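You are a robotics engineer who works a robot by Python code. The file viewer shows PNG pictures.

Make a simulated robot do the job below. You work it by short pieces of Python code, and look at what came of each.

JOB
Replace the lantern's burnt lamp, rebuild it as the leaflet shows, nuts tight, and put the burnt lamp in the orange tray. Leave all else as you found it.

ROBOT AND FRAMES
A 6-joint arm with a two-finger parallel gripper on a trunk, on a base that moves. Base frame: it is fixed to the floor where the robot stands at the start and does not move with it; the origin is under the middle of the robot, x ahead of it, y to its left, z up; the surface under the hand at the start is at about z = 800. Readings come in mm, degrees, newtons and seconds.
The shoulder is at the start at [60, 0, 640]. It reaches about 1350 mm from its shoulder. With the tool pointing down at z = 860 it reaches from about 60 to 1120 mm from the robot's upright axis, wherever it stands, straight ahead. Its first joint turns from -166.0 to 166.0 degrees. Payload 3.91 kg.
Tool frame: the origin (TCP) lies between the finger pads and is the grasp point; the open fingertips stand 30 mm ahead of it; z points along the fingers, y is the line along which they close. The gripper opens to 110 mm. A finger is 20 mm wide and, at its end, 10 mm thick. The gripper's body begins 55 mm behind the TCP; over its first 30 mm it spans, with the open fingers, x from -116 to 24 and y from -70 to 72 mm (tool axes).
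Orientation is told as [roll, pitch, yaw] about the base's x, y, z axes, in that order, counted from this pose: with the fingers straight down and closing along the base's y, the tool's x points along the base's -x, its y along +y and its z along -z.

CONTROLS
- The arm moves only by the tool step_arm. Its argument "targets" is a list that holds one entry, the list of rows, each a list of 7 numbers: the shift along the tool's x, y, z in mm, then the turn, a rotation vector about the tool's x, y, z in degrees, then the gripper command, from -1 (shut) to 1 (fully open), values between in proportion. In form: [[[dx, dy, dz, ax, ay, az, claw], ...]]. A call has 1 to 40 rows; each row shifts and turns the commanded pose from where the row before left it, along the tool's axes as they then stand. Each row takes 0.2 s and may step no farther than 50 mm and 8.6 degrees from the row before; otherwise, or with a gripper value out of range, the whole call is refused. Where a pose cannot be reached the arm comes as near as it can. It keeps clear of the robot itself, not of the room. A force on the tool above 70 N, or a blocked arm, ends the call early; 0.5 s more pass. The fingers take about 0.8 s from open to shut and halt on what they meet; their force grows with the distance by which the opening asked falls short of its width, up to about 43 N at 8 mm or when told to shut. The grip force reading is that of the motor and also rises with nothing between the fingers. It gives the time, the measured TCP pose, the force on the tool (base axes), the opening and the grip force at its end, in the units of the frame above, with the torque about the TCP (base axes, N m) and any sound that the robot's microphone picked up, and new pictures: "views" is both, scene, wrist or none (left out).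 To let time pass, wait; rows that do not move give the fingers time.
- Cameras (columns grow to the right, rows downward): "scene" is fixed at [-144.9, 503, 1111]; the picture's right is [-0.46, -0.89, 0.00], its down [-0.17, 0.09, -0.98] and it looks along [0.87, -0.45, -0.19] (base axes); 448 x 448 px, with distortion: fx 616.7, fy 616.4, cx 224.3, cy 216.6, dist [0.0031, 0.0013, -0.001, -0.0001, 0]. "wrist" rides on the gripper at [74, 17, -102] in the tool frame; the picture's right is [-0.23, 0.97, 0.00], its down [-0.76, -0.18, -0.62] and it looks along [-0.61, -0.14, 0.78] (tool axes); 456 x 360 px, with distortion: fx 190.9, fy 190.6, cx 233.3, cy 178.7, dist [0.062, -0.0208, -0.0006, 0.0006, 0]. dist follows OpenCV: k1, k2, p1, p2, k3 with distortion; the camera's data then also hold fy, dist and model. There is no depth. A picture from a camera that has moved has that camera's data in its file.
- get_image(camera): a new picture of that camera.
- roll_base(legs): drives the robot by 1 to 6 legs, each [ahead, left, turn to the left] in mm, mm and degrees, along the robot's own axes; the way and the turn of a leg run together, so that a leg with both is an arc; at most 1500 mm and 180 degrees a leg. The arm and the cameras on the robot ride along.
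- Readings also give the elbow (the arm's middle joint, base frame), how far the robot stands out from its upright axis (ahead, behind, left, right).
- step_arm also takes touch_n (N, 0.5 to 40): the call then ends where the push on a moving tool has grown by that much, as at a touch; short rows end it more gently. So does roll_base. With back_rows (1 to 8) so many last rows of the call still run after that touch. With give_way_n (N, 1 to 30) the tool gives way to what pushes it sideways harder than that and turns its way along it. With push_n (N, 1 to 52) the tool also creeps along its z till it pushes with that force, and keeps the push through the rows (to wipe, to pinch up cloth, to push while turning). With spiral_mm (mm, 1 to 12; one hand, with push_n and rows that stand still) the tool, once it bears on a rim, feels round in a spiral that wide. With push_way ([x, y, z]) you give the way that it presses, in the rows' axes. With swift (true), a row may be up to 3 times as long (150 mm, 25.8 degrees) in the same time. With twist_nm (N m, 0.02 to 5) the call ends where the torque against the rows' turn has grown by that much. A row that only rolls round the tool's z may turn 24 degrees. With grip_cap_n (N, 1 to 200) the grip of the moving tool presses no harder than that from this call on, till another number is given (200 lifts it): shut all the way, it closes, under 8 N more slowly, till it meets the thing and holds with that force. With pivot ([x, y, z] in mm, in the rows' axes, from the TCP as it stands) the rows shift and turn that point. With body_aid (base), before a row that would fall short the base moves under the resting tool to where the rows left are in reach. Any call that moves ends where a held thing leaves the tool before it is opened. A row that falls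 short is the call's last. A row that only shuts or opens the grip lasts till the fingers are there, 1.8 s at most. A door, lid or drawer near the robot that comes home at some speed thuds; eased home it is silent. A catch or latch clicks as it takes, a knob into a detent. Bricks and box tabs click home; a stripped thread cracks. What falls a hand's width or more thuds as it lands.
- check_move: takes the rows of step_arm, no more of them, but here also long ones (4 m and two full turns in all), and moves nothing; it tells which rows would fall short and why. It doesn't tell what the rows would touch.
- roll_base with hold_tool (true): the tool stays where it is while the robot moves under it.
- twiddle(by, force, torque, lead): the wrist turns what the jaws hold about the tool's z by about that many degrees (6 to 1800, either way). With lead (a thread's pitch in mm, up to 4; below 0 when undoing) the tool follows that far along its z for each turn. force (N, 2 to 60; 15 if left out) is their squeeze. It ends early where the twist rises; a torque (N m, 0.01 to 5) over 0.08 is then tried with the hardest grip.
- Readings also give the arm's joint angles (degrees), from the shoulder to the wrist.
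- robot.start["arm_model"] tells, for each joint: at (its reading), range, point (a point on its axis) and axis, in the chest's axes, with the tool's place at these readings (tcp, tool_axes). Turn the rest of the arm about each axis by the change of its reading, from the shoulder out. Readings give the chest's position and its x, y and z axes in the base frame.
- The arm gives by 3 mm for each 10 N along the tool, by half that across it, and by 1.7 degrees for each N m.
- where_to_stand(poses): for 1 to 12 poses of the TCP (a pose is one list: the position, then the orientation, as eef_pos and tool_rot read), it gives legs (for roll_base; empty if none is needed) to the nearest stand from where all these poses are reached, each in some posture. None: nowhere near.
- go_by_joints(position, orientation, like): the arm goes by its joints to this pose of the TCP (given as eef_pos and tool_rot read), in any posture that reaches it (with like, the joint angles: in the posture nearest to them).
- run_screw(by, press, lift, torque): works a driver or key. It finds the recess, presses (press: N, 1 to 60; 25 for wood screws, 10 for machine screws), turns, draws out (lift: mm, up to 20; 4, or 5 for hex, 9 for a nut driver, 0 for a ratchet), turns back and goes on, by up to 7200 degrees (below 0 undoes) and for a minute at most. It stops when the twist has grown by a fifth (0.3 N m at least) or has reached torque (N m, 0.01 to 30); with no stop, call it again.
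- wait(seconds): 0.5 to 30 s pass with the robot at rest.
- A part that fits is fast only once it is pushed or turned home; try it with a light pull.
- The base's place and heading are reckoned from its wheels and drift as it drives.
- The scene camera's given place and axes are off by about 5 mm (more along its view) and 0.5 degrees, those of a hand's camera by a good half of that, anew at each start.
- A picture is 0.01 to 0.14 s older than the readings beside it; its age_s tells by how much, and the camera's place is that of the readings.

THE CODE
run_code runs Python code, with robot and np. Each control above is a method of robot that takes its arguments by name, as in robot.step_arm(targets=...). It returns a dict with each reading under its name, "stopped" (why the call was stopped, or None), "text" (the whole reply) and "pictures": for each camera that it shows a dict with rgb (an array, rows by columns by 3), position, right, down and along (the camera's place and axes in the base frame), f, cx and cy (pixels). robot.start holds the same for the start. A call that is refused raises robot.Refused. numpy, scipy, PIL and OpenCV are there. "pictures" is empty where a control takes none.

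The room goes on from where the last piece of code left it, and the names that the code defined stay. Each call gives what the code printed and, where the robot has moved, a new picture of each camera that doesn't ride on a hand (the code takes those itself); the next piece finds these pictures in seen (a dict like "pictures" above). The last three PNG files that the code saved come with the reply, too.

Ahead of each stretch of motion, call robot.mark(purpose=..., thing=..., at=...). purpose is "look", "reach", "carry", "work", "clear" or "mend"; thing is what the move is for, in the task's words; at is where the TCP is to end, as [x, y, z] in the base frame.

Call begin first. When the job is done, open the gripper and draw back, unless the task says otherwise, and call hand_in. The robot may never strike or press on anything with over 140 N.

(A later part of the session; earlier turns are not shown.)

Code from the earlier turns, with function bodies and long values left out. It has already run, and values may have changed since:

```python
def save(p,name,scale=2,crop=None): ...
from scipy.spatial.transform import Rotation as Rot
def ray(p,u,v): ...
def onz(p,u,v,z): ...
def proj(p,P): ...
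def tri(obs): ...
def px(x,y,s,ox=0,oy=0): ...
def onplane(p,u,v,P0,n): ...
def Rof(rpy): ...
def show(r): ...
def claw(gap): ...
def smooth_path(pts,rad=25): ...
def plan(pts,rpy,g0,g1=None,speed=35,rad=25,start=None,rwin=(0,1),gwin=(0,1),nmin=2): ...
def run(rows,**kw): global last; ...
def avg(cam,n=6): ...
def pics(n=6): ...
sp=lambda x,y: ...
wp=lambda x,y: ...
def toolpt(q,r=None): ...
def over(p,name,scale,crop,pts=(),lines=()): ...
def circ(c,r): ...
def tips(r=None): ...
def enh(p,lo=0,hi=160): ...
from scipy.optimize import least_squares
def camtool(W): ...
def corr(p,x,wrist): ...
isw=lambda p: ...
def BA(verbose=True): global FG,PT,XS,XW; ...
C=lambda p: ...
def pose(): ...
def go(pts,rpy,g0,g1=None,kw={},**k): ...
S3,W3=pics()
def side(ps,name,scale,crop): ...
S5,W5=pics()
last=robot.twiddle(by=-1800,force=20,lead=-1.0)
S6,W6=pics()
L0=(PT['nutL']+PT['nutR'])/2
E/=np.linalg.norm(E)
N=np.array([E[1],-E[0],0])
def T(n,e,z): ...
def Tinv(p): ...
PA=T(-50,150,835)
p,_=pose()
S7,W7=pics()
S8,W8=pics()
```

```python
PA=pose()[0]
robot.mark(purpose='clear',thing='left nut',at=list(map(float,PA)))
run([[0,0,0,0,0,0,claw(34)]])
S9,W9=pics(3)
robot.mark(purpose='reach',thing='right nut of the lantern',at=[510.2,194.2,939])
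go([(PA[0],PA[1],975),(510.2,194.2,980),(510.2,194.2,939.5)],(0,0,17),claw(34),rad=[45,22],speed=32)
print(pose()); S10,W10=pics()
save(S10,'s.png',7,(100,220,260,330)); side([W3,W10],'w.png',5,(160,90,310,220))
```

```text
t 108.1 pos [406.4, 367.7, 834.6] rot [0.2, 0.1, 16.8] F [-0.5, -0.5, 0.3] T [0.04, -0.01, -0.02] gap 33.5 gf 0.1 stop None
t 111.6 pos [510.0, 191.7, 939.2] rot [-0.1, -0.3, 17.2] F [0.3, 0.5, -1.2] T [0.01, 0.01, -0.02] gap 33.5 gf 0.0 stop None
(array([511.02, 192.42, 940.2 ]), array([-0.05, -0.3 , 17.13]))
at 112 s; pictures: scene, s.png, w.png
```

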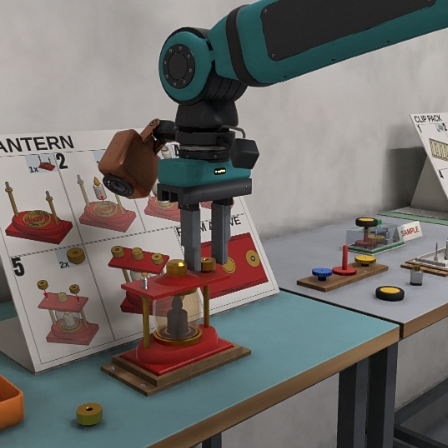

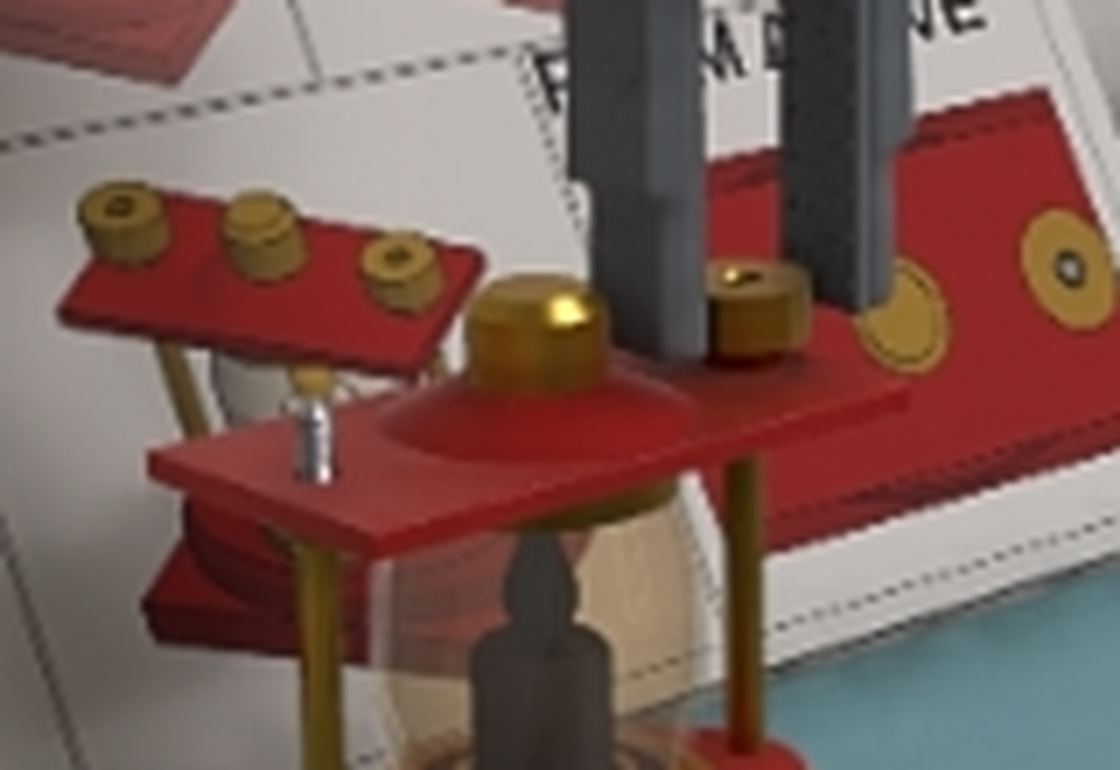

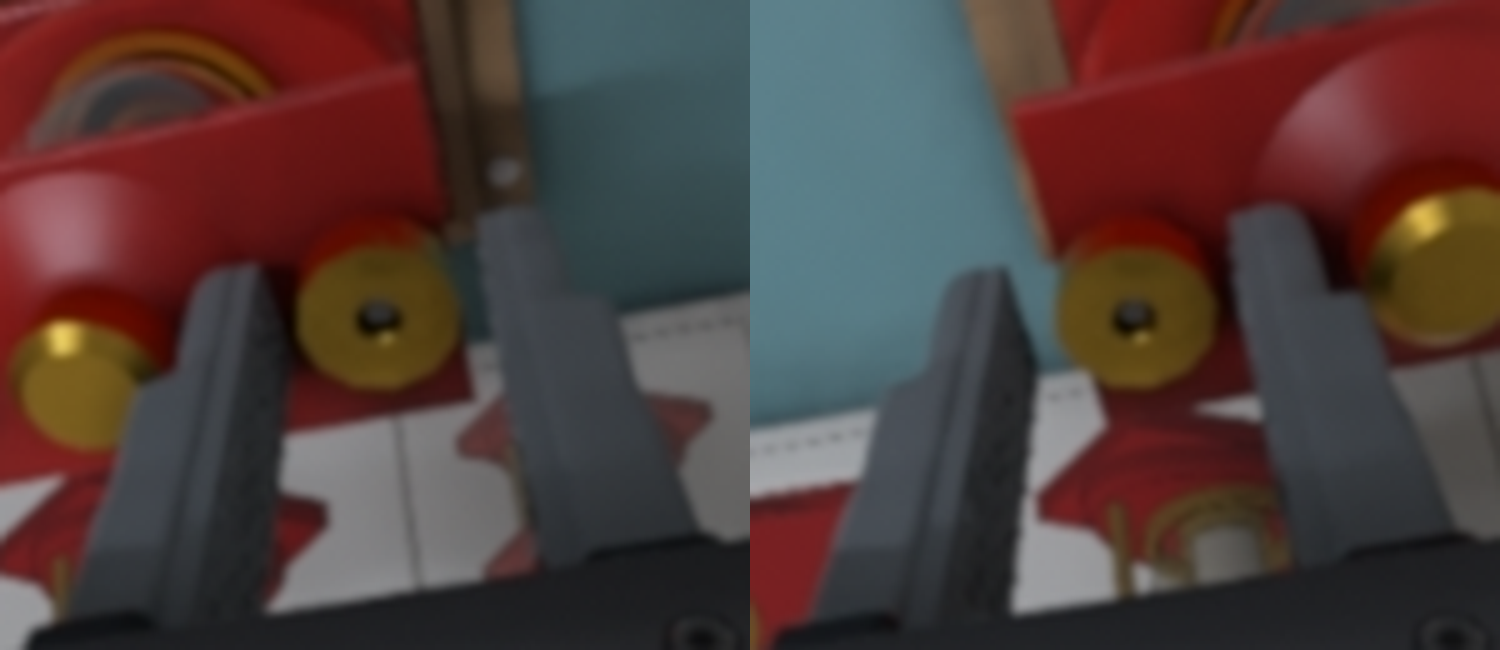

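```python
robot.mark(purpose='work',thing='right nut of the lantern',at=[510.5,193.5,947])
last=robot.twiddle(by=-1800,force=20,torque=0.8,lead=-1.0); print(last['text'])
S11,W11=pics(); print(pose())
save(S11,'s.png',7,(100,220,260,330)); side([W6,W11],'w.png',5,(160,90,310,220))
```

```text
clock: 175.6
eef_pos: [510.8, 192.2, 945.2]
tool_rot: [-0.7, 0.7, 167.2]
contact_force: [-0.2, 0.3, 0.3]
mean force: [-0.15, 0.0, -0.65]
torque: [0.0, -0.01, 0.0]
finger_gap: 37.4
gripper_force: 0.1
joint angles: [-23.1, -10.2, 0.0, 113.4, 0.2, 75.8, -144.1]
elbow: [7.0, -21.7, 1231.3]
robot x, y, heading: [-5.2, -0.5, 0.1]
stands out: [604.0, 305.0, 305.0, 305.0]
chest position: [60.5, 0.0, 639.6]
chest axes: [[1.0, 0.0, -0.002], [0.0, 1.0, -0.0005], [0.002, 0.0005, 1.0]]
fingers rolled: -1410.0
strokes: 9
(array([510.87, 194.14, 946.41]), array([ -0.74,   0.63, 167.16]))
at 176 s; pictures: scene, s.png, w.png
```

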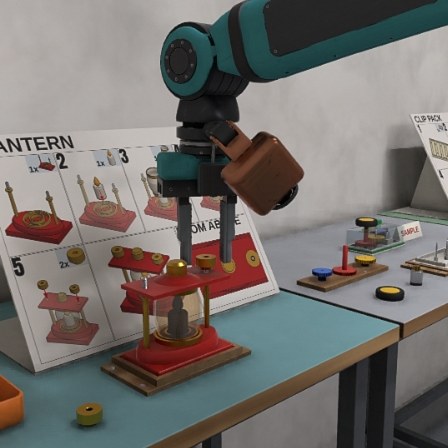

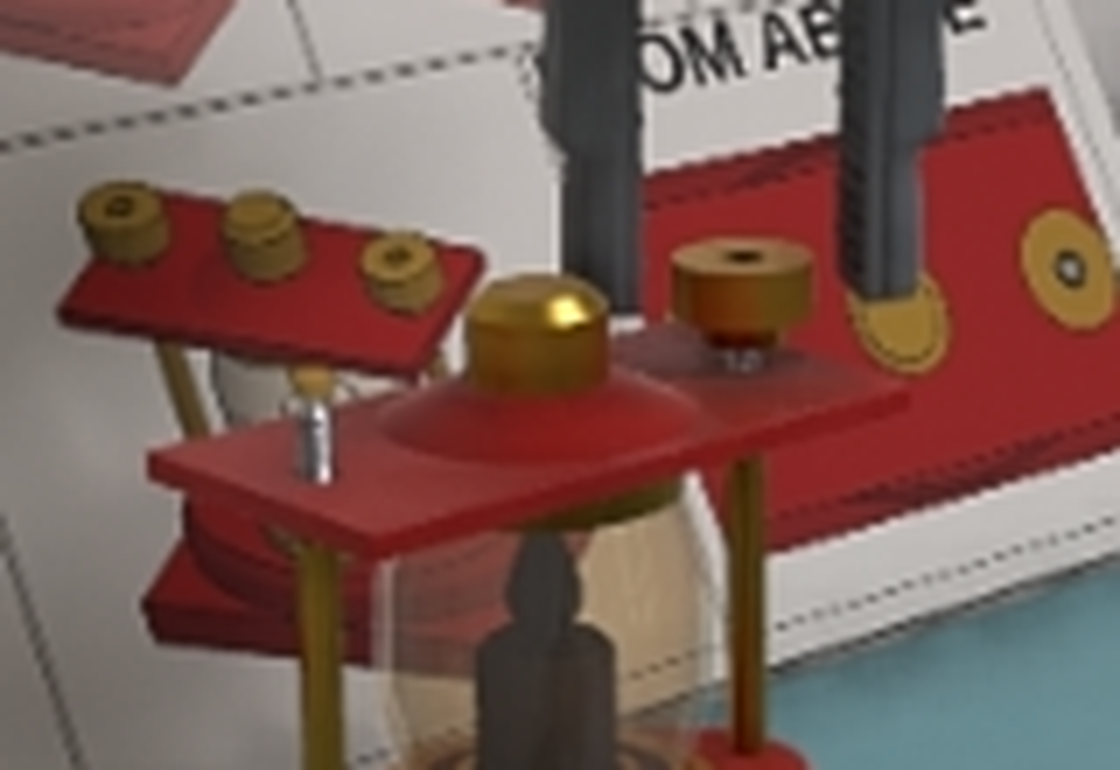

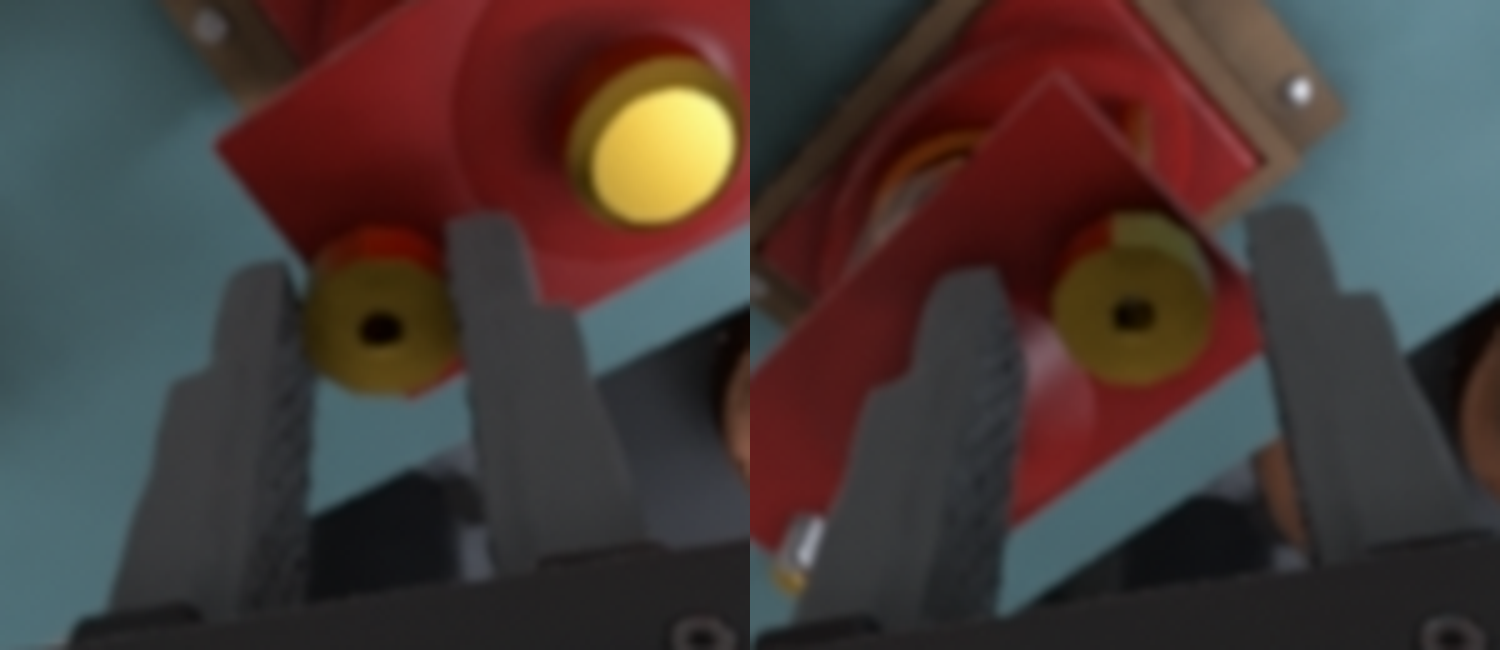

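```python
import inspect
def plan(pts,rpy,g0,g1=None,speed=35,rad=25,start=None,rwin=(0,1),gwin=(0,1),nmin=2,turn=8):
    p0=np.array(last['eef_pos'],float) if start is None else np.array(start[0],float)
    Ra=Rof(last['tool_rot']) if start is None else Rof(start[1])
    Rb=Rof(rpy); rv=Rot.from_matrix(Ra.T@Rb).as_rotvec()
    path,s=smooth_path([p0]+list(pts),rad)
    if g1 is None: g1=g0
    n=int(max(nmin,np.ceil(s[-1]*1.3/speed),np.ceil(np.degrees(np.linalg.norm(rv))*1.3/turn/(rwin[1]-rwin[0]))))
    t=np.arange(1,n+1)/n
    a=.22; f=np.where(t<a,t*t/(2*a),np.where(t>1-a,(1-a)-(1-t)**2/(2*a),t-a/2))/(1-a)
    rows=[];P=p0;R=Ra;plan.poses=[]
    for k in f:
        Q=np.array([np.interp(k*s[-1],s,path[:,i]) for i in range(3)])
        kr=np.clip((k-rwin[0])/(rwin[1]-rwin[0]),0,1);kg=np.clip((k-gwin[0])/(gwin[1]-gwin[0]),0,1)
        Rn=Ra@Rot.from_rotvec(rv*kr).as_matrix()
        rows.append([*map(float,R.T@(Q-P)),*map(float,np.degrees(Rot.from_matrix(R.T@Rn).as_rotvec())),float(g0+(g1-g0)*kg)])
        P,R=Q,Rn;plan.poses.append((Q,Rn))
    return rows
go([(510.7,193.8,943.5)],(0,0,17),claw(37.4),turn=22,kw=dict(swift=True))
print(pose())
last=robot.twiddle(by=-720,force=20,lead=-1.0); print(last['text'])
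S12,W12=pics(); print(pose())
save(S12,'s.png',7,(100,220,260,330)); side([W6,W12],'w.png',5,(160,90,310,220))
```

```text
t 178.0 pos [509.4, 192.8, 942.0] rot [0.1, 0.3, 17.0] F [-0.7, -0.3, -0.1] T [0.01, -0.02, -0.03] gap 37.4 gf 0.0 stop None
(array([510.44, 194.35, 942.58]), array([ 0.09,  0.27, 16.96]))
clock: 185.3
eef_pos: [511.0, 192.4, 947.3]
tool_rot: [-0.3, -0.2, 167.0]
contact_force: [0.9, 0.5, -0.2]
torque: [0.03, 0.01, 0.02]
finger_gap: 23.6
gripper_force: 16.8
joint angles: [-23.0, -10.0, 0.0, 113.0, 0.3, 76.8, -144.1]
elbow: [8.3, -23.2, 1232.0]
robot x, y, heading: [-5.2, -0.5, 0.1]
stands out: [605.0, 305.0, 305.0, 305.0]
chest position: [60.5, 0.0, 639.5]
chest axes: [[1.0, 0.0, -0.0021], [0.0, 1.0, -0.0005], [0.0021, 0.0005, 1.0]]
fingers rolled: -150.0
strokes: 2
stopped: it has come off its thread and is still held
(array([510.93, 193.35, 948.95]), array([ -0.29,  -0.15, 166.93]))
at 185 s; pictures: scene, s.png, w.png
```

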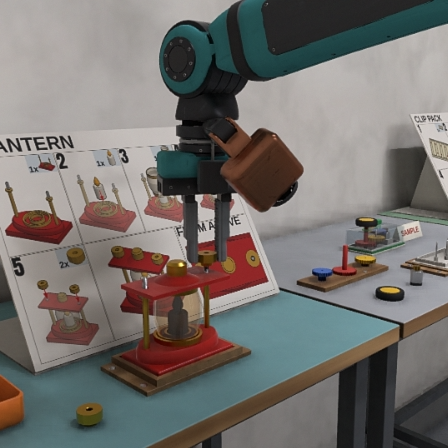

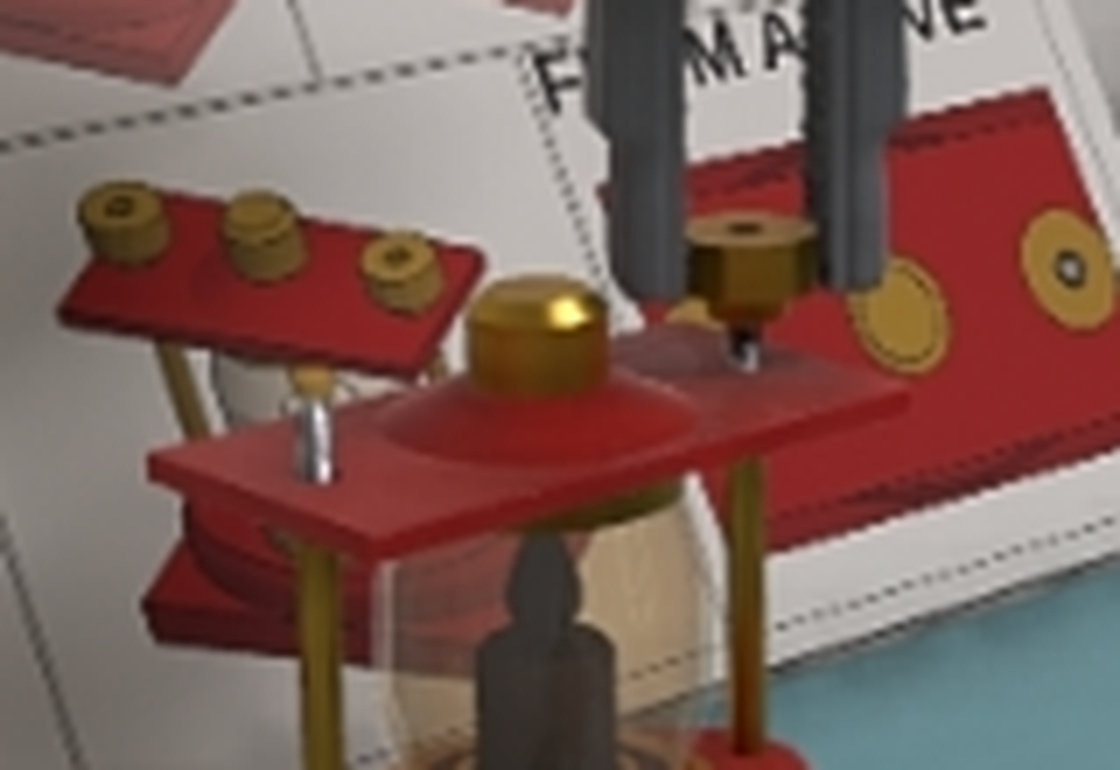

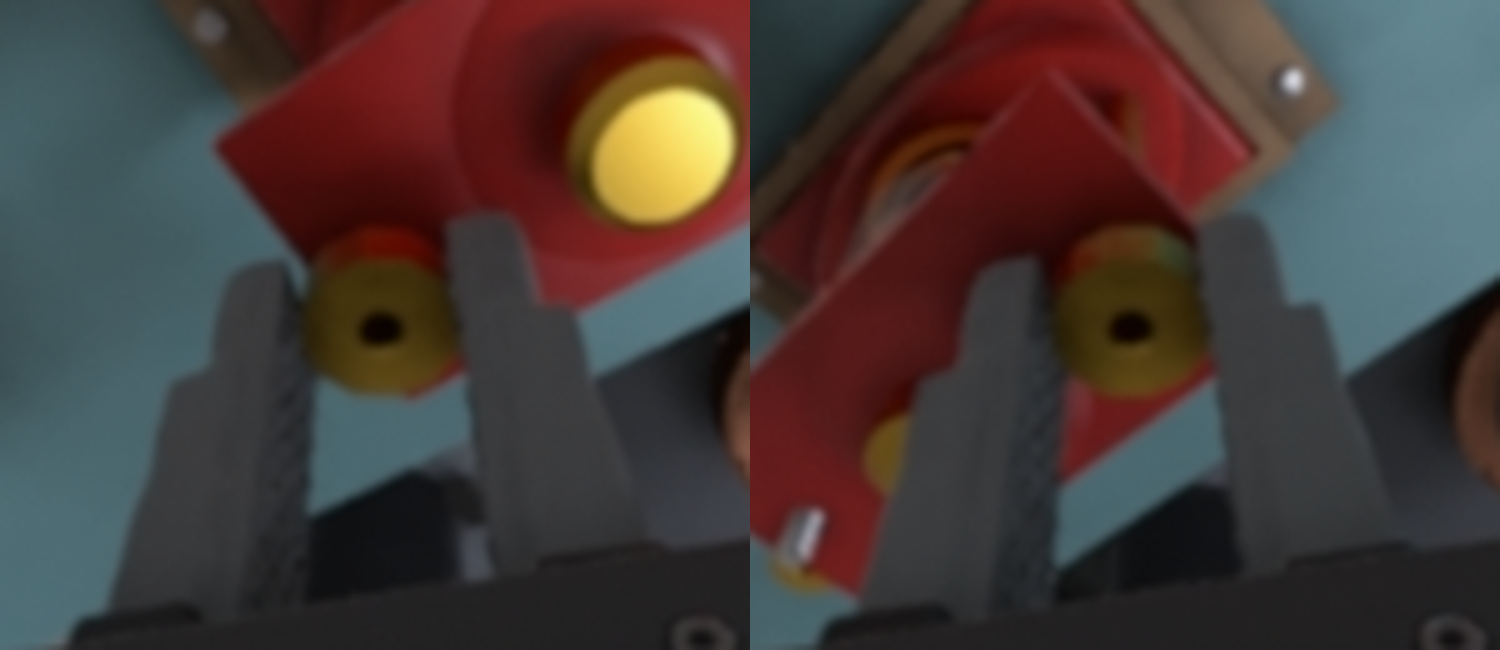

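```python
PB=T(-78,-152,835)
robot.mark(purpose='carry',thing='right nut',at=list(map(float,PB)))
p,_=pose()
go([(p[0],p[1],985),T(-78,-152,965),T(-78,-152,842)],(0,0,17),-1,rad=[18,50],rwin=(.06,.9),turn=14,kw=dict(swift=True))
print(pose())
go([T(-78,-152,830)],(0,0,17),-1,speed=2.5,kw=dict(touch_n=2.5))
print(pose()); S13,W13=pics(3); save(W13,'w.png',2)
```

```text
t 189.0 pos [465.5, 67.3, 840.9] rot [-0.3, -0.1, 17.3] F [0.1, 0.0, 0.3] T [0.03, -0.01, 0.03] gap 23.6 gf 17.3 stop None
(array([465.67,  69.6 , 841.48]), array([-0.3 , -0.04, 17.28]))
t 190.6 pos [464.2, 68.6, 834.7] rot [0.1, -0.4, 16.8] F [0.0, 0.6, 0.0] T [-0.03, 0.0, -0.03] gap 23.6 gf 16.6 stop stopped in row 5: the force on the tool changed by as much as was asked; the commanded pose now lies on the row's line, as far along as the tool got
(array([465.31,  70.42, 835.83]), array([ 0.12, -0.36, 16.78]))
at 191 s; pictures: scene, w.png
```

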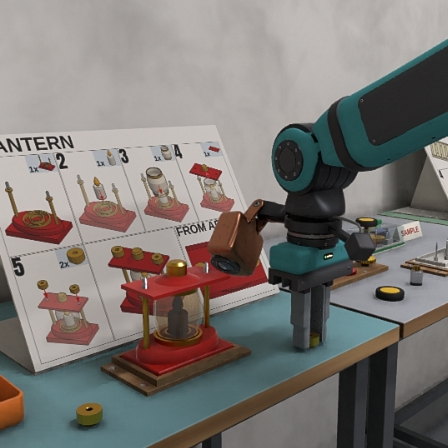

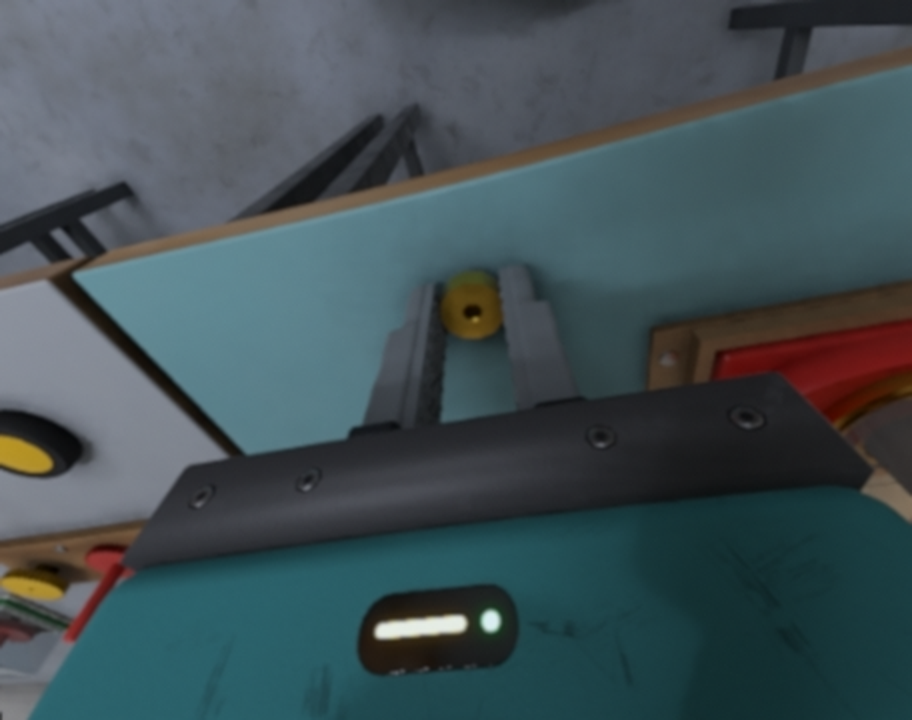

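```python
PB=pose()[0]
robot.mark(purpose='clear',thing='right nut',at=list(map(float,PB)))
run([[0,0,0,0,0,0,claw(35)]])
robot.mark(purpose='reach',thing='lid of the lantern',at=[497.6,237.5,943.5])
go([(PB[0],PB[1],980),(497.4,237.5,988),(497.4,237.5,943.5)],(0,0,17),claw(35),rad=[45,22],speed=32)
print(pose()); S14,W14=pics()
save(S14,'s.png',7,(100,220,260,330)); save(W14,'w.png',5,(110,80,370,230))
```

```text
t 192.0 pos [464.4, 68.7, 834.6] rot [0.1, -0.2, 16.8] F [-0.1, -0.1, 0.1] T [-0.01, 0.01, -0.01] gap 34.6 gf 0.1 stop None
t 195.2 pos [498.2, 236.2, 942.4] rot [0.0, 0.3, 16.7] F [0.4, -0.3, -0.9] T [0.0, 0.02, 0.02] gap 34.6 gf 0.0 stop None
(array([498.85, 237.33, 942.94]), array([-0.01,  0.32, 16.7 ]))
at 195 s; pictures: scene, s.png, w.png
```

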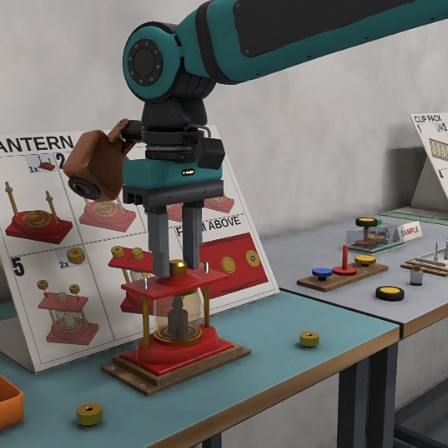

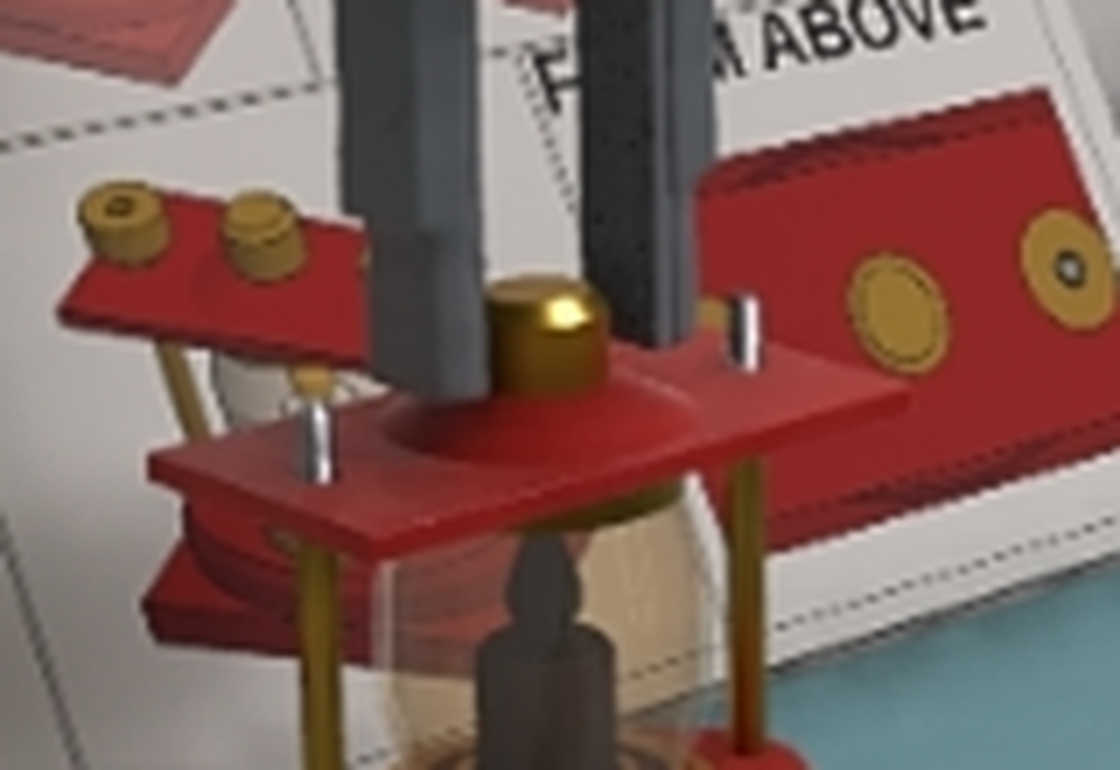

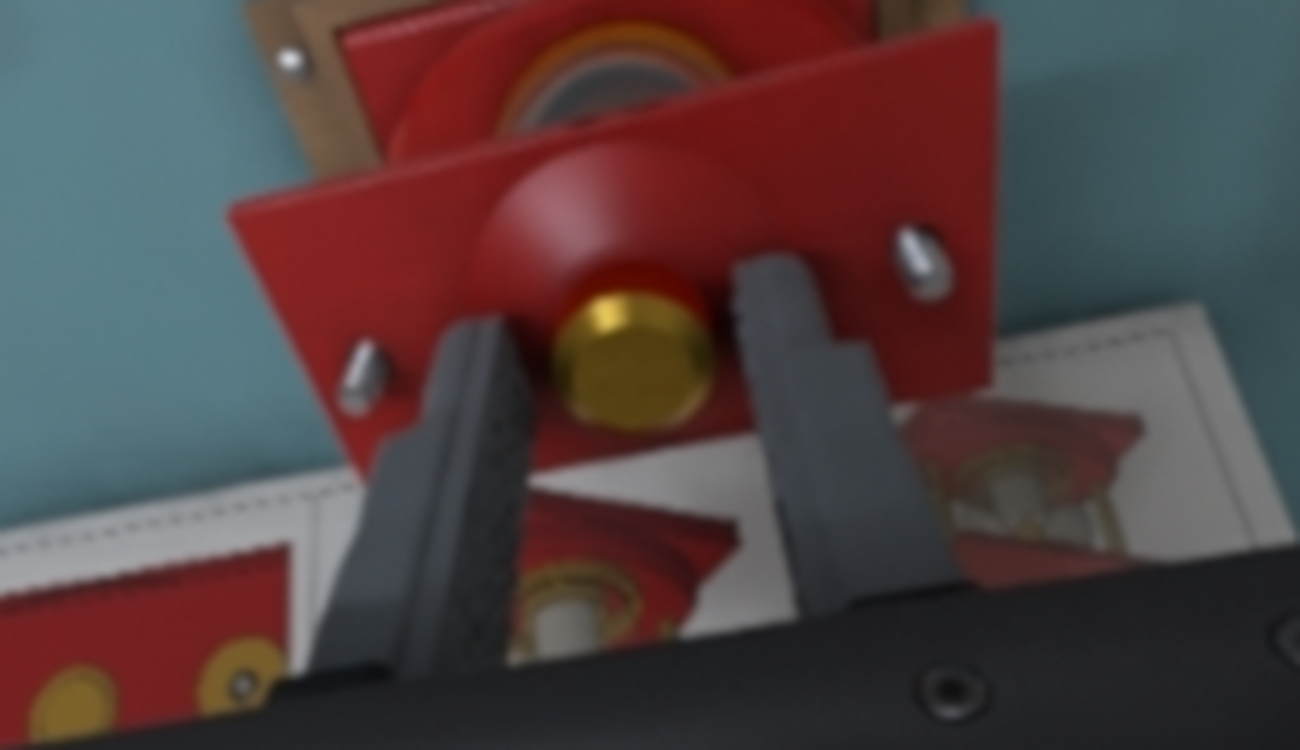

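```python
run([[0,0,0,0,0,0,-1]],grip_cap_n=28)
LIDG=pose(); print(LIDG); S15,W15=pics()
PC=T(-5,-228,845)
robot.mark(purpose='carry',thing='lid of the lantern',at=list(map(float,PC)))
run([[0,0,-d,0,0,0,-1] for d in (2,3,4,5,5,4)])
LIDU=pose(); print(LIDU); S16,W16=pics()
side([S15,S16],'s.png',5,(100,220,260,400)); save(W16,'w.png',5,(110,50,370,200))
```

```text
t 196.4 pos [498.6, 235.7, 942.2] rot [0.0, 0.3, 17.1] F [-0.2, 1.0, 0.3] T [0.0, 0.02, 0.01] gap 22.9 gf 25.3 stop None
(array([499.25, 236.79, 943.55]), array([ 0.04,  0.29, 17.09]))
t 198.1 pos [498.9, 237.6, 964.2] rot [0.1, 0.2, 17.2] F [0.0, 0.2, -0.8] T [-0.01, -0.01, -0.02] gap 22.9 gf 25.1 stop None
(array([498.98, 237.96, 965.31]), array([ 0.09,  0.2 , 17.1 ]))
at 198 s; pictures: scene, s.png, w.png
```

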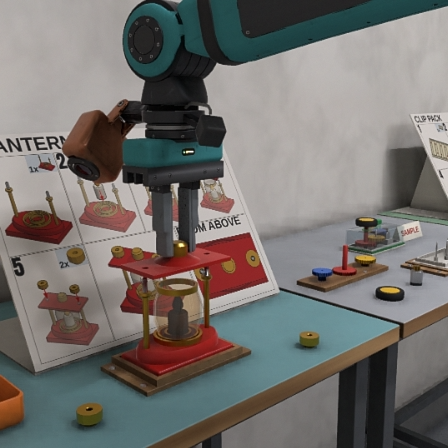

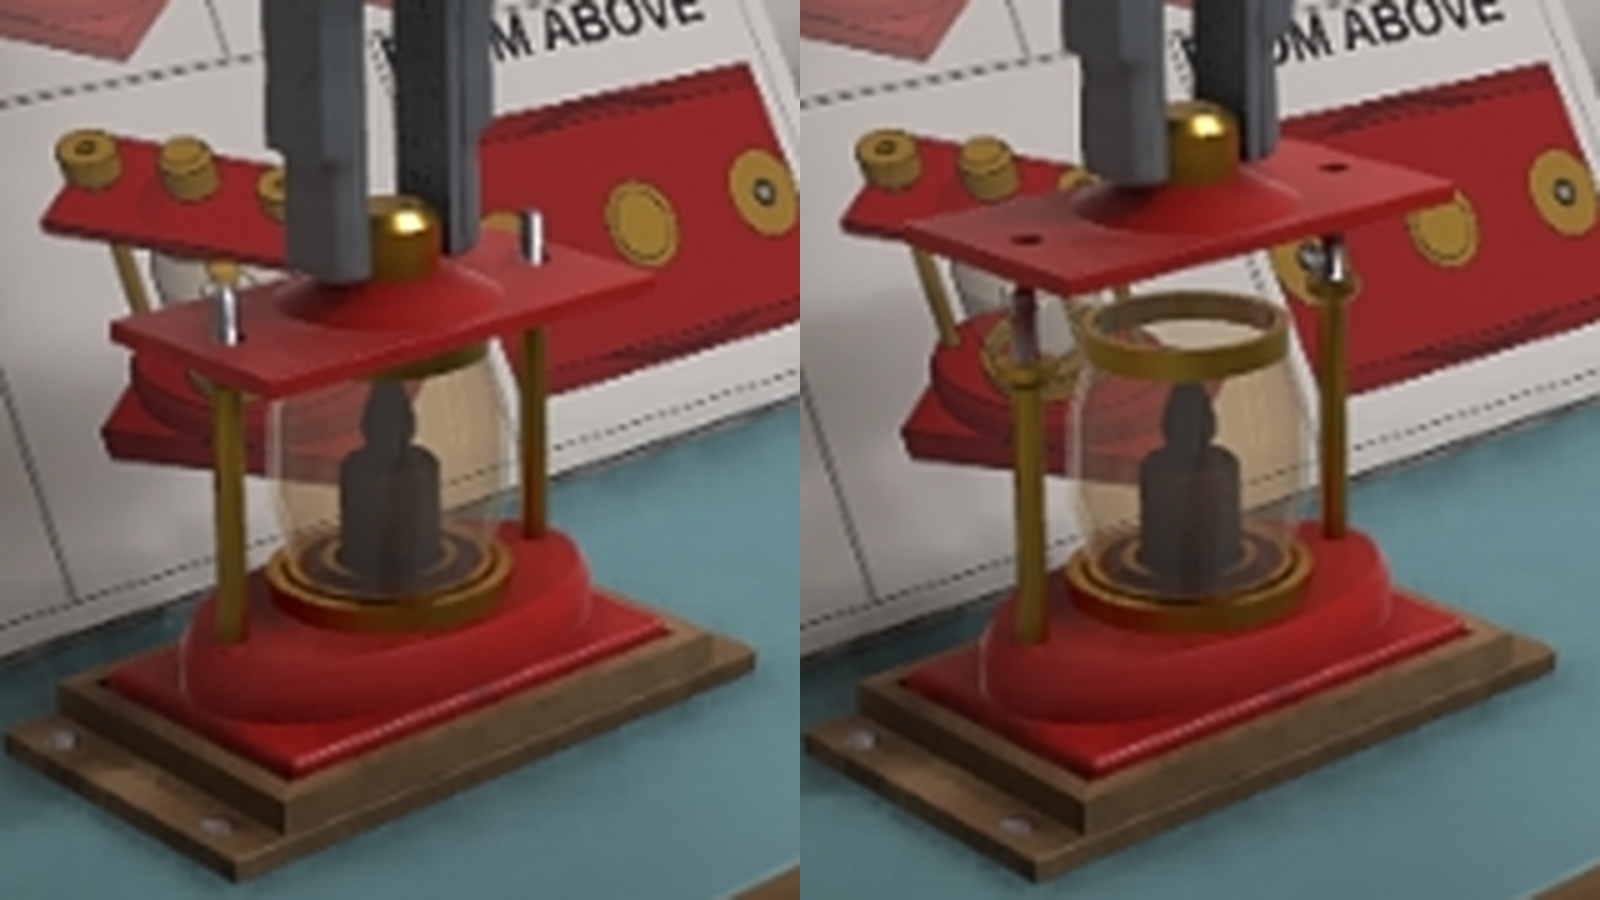

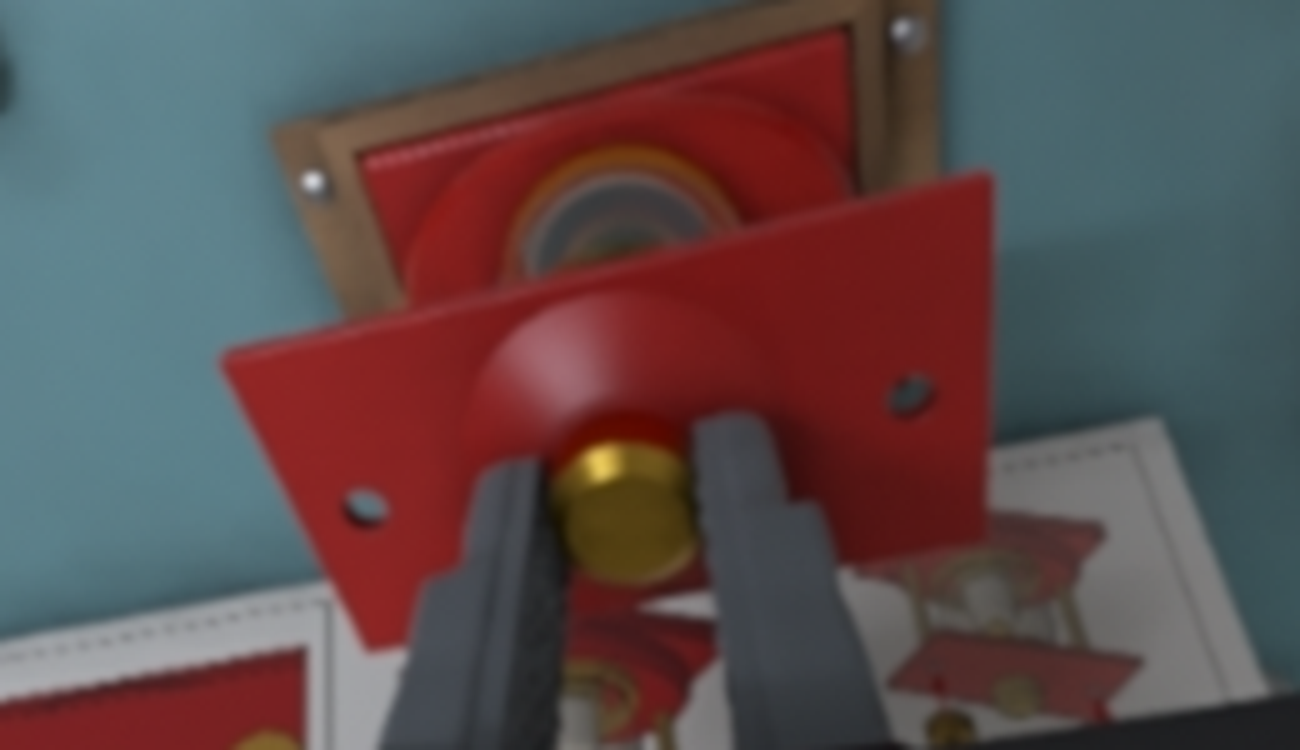

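```python
p,_=pose()
go([(p[0],p[1],982),T(-5,-228,975),T(-5,-228,851)],(0,0,17),-1,rad=[14,70],speed=32)
go([T(-5,-228,838)],(0,0,17),-1,speed=2.5,kw=dict(touch_n=2.5))
print(pose()); S17,W17=pics(); save(W17,'w.png',2)
cs=C(S17); L1=np.array([498.3,237.3,0])
over(cs,'s.png',8,(120,250,240,380),lines=[circ(L1+[0,0,898],24),circ(L1+[0,0,866],28),circ(L1+[0,0,838],29),circ(L1+[0,0,866],12)])
```

```text
t 201.4 pos [558.8, 16.9, 852.3] rot [-0.1, -0.1, 17.1] F [0.5, -0.4, 0.7] T [0.02, -0.01, 0.02] gap 22.9 gf 25.7 stop None
t 203.1 pos [555.9, 17.2, 844.5] rot [-0.1, -0.1, 17.1] F [0.1, 0.8, 0.3] T [-0.02, -0.02, 0.02] gap 22.9 gf 25.0 stop stopped in row 6: the force on the tool changed by as much as was asked; the commanded pose now lies on the row's line, as far along as the tool got
(array([556.44,  18.91, 844.14]), array([-0.05, -0.01, 17.11]))
at 203 s; pictures: scene, w.png, s.png
```

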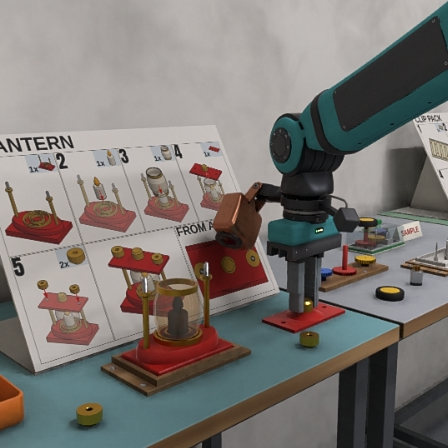

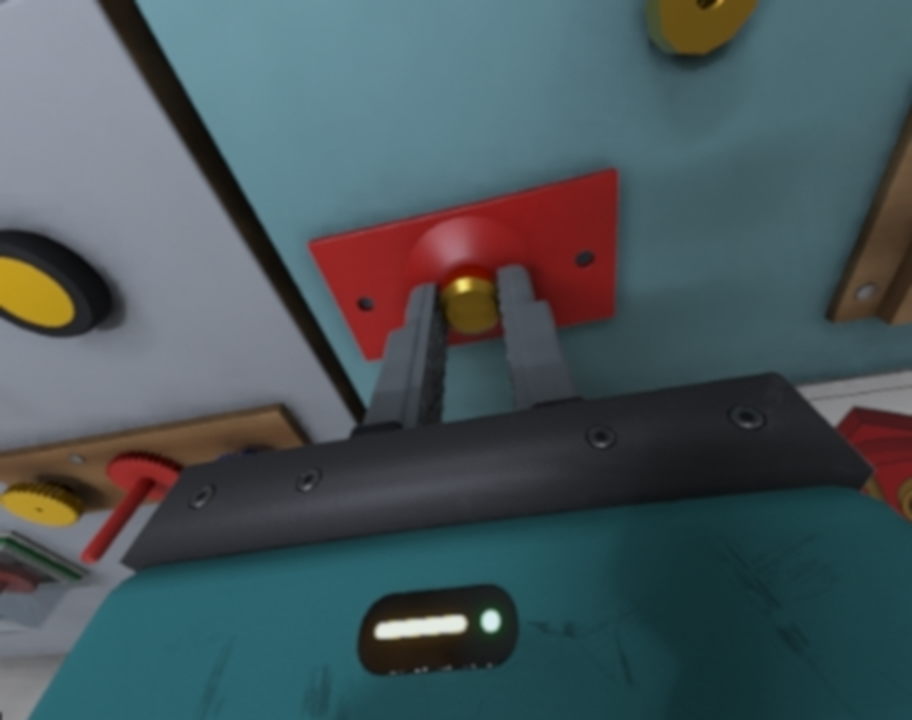

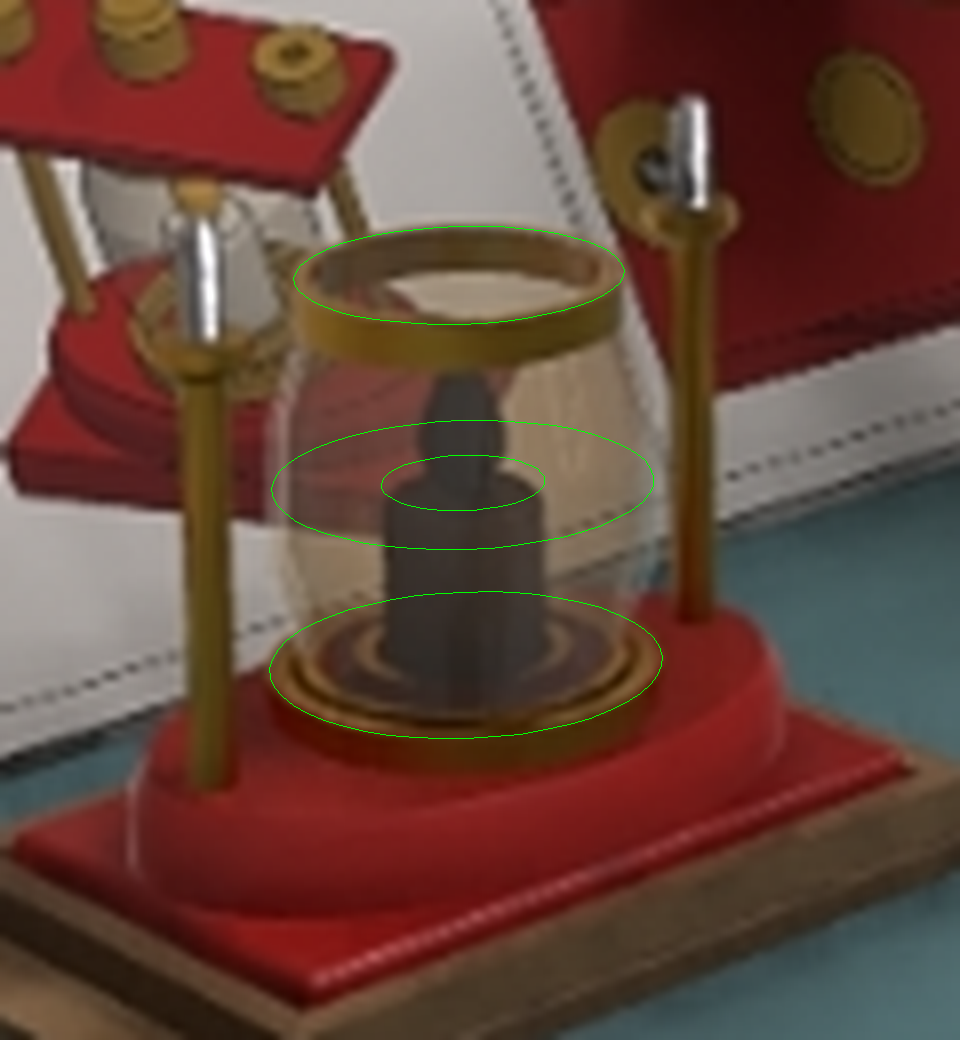

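```python
PC=pose()[0]
robot.mark(purpose='clear',thing='lid of the lantern',at=list(map(float,PC)))
run([[0,0,0,0,0,0,claw(36)]])
S18,W18=pics(3)
robot.mark(purpose='reach',thing='glass of the lantern',at=[498.0,237.4,883])
go([(PC[0],PC[1],975),(498.0,237.4,985),(498.0,237.4,883)],(0,0,-33),claw(36),claw(76),rad=[70,30],speed=32,rwin=(.1,.68),gwin=(.1,.6))
print(pose()); S19,W19=pics()
save(S19,'s.png',6,(100,220,260,400)); save(W19,'w.png',5,(110,50,370,230))
```

```text
t 203.4 pos [555.5, 16.0, 842.4] rot [-0.1, 0.0, 17.1] F [0.2, -0.4, -0.7] T [0.01, -0.02, -0.01] gap 36.8 gf 0.0 stop None
t 207.4 pos [498.4, 238.5, 883.2] rot [0.1, -0.2, -33.0] F [-0.1, -0.3, -0.4] T [0.05, 0.02, -0.02] gap 76.6 gf 0.0 stop None
(array([499.82, 239.26, 883.89]), array([  0.11,  -0.15, -33.12]))
at 207 s; pictures: scene, s.png, w.png
```

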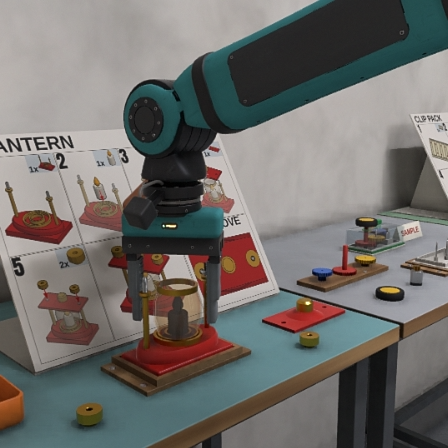

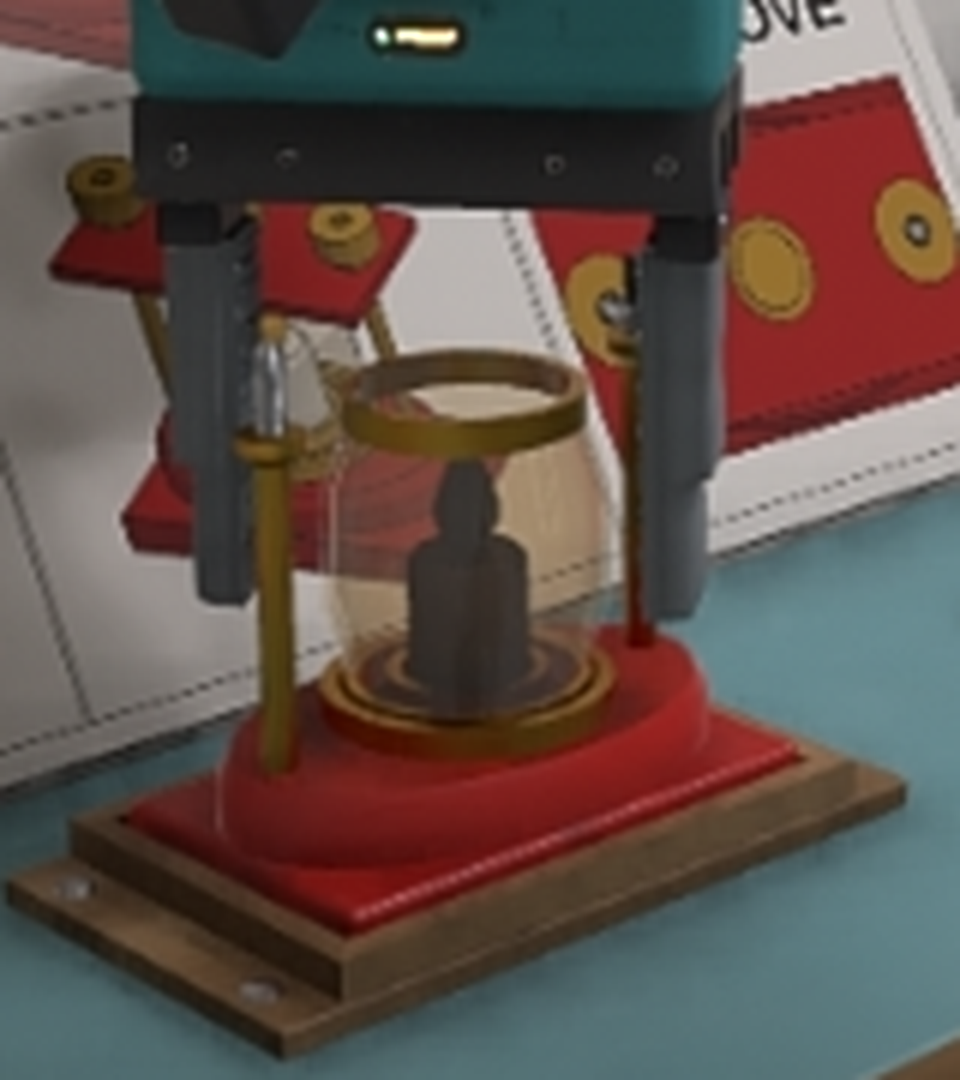

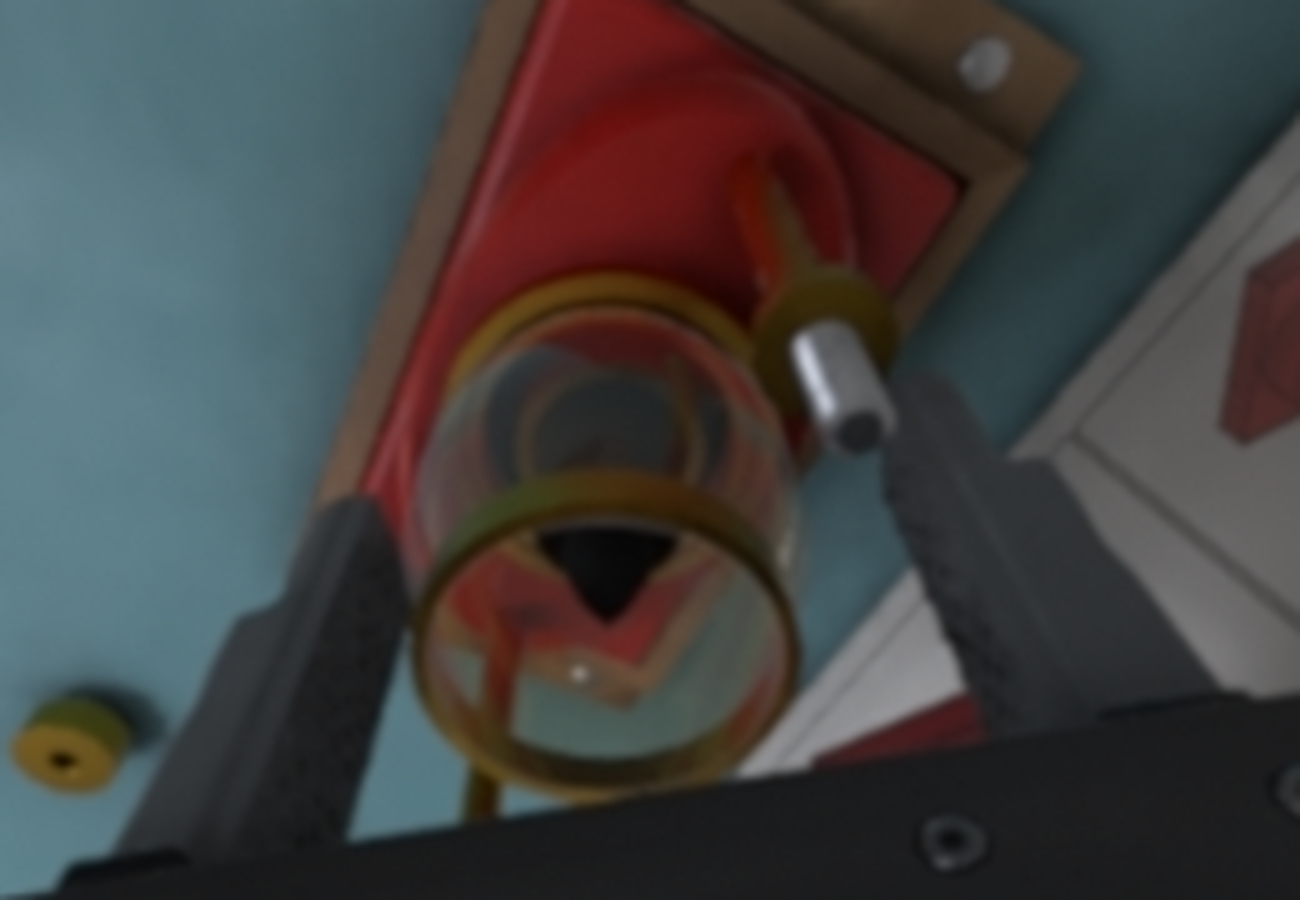

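```python
def intool(W,P): t,R=camtool(W); return R.T@(np.array(P)-t)
def fitcirc(p,pix,z=None,r=None,z0=880):
    def res(x):
        zz=z if z is not None else x[2]; rr=r if r is not None else x[2]
        return [np.linalg.norm(onz(p,u,v,zz)[:2]-x[:2])-rr for u,v in pix]
    c=np.mean([onz(p,u,v,z or z0) for u,v in pix],0)
    o=least_squares(res,[c[0],c[1],z0 if z is None else 15]); return o.x,np.abs(o.fun).max()
pix=[px(x,y,5,110,50) for x,y in [(412,640),(802,660),(612,505),(470,765),(745,770),(470,548),(750,560)]]
x,e_=fitcirc(C(W19),pix,z=898.3); print(x,e_,intool(W19,[x[0],x[1],898.3]))
tip,e_=tri([(C(W19),*px(607,624,5,110,50)),(C(S19),*px(465,445,6,100,220))]); print(tip,e_,intool(W19,tip))
print(camtool(W19)[0])
print(tri([(C(W19),*px(860,430,5,110,50)),(C(S17),*px(200,222,8,120,250))]))
def tipsW(W,gap):
    t,R=camtool(W);g=gap/2+FG[0]
    return [t+np.array([[-9.5,s*g,30],[9.5,s*g,30],[9.5,s*(g+9),30],[-9.5,s*(g+9),30],[-9.5,s*g,30],[-9.5,s*g,0],[9.5,s*g,0],[9.5,s*g,30]])@R.T for s in(1,-1)]
over(C(S19),'s.png',6,(100,220,260,400),lines=tipsW(W19,76.6)+[circ([x[0],x[1],898.3],x[2])])
over(C(W19),'w.png',5,(110,50,370,230),lines=tipsW(W19,76.6)+[circ([x[0],x[1],898.3],x[2]),circ([x[0],x[1],838],29)])
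```

```text
[498.55 236.06  24.06] 0.44253263947160804 [  0.5   -3.   -14.72]
[499.34 236.1  885.76] [0.9, 0.9] [-0.12 -2.56 -2.17]
[500.64 238.31 883.59]
(array([485.44, 280.89, 915.28]), [0.4, 0.4])
at 207 s; pictures: s.png, w.png
```

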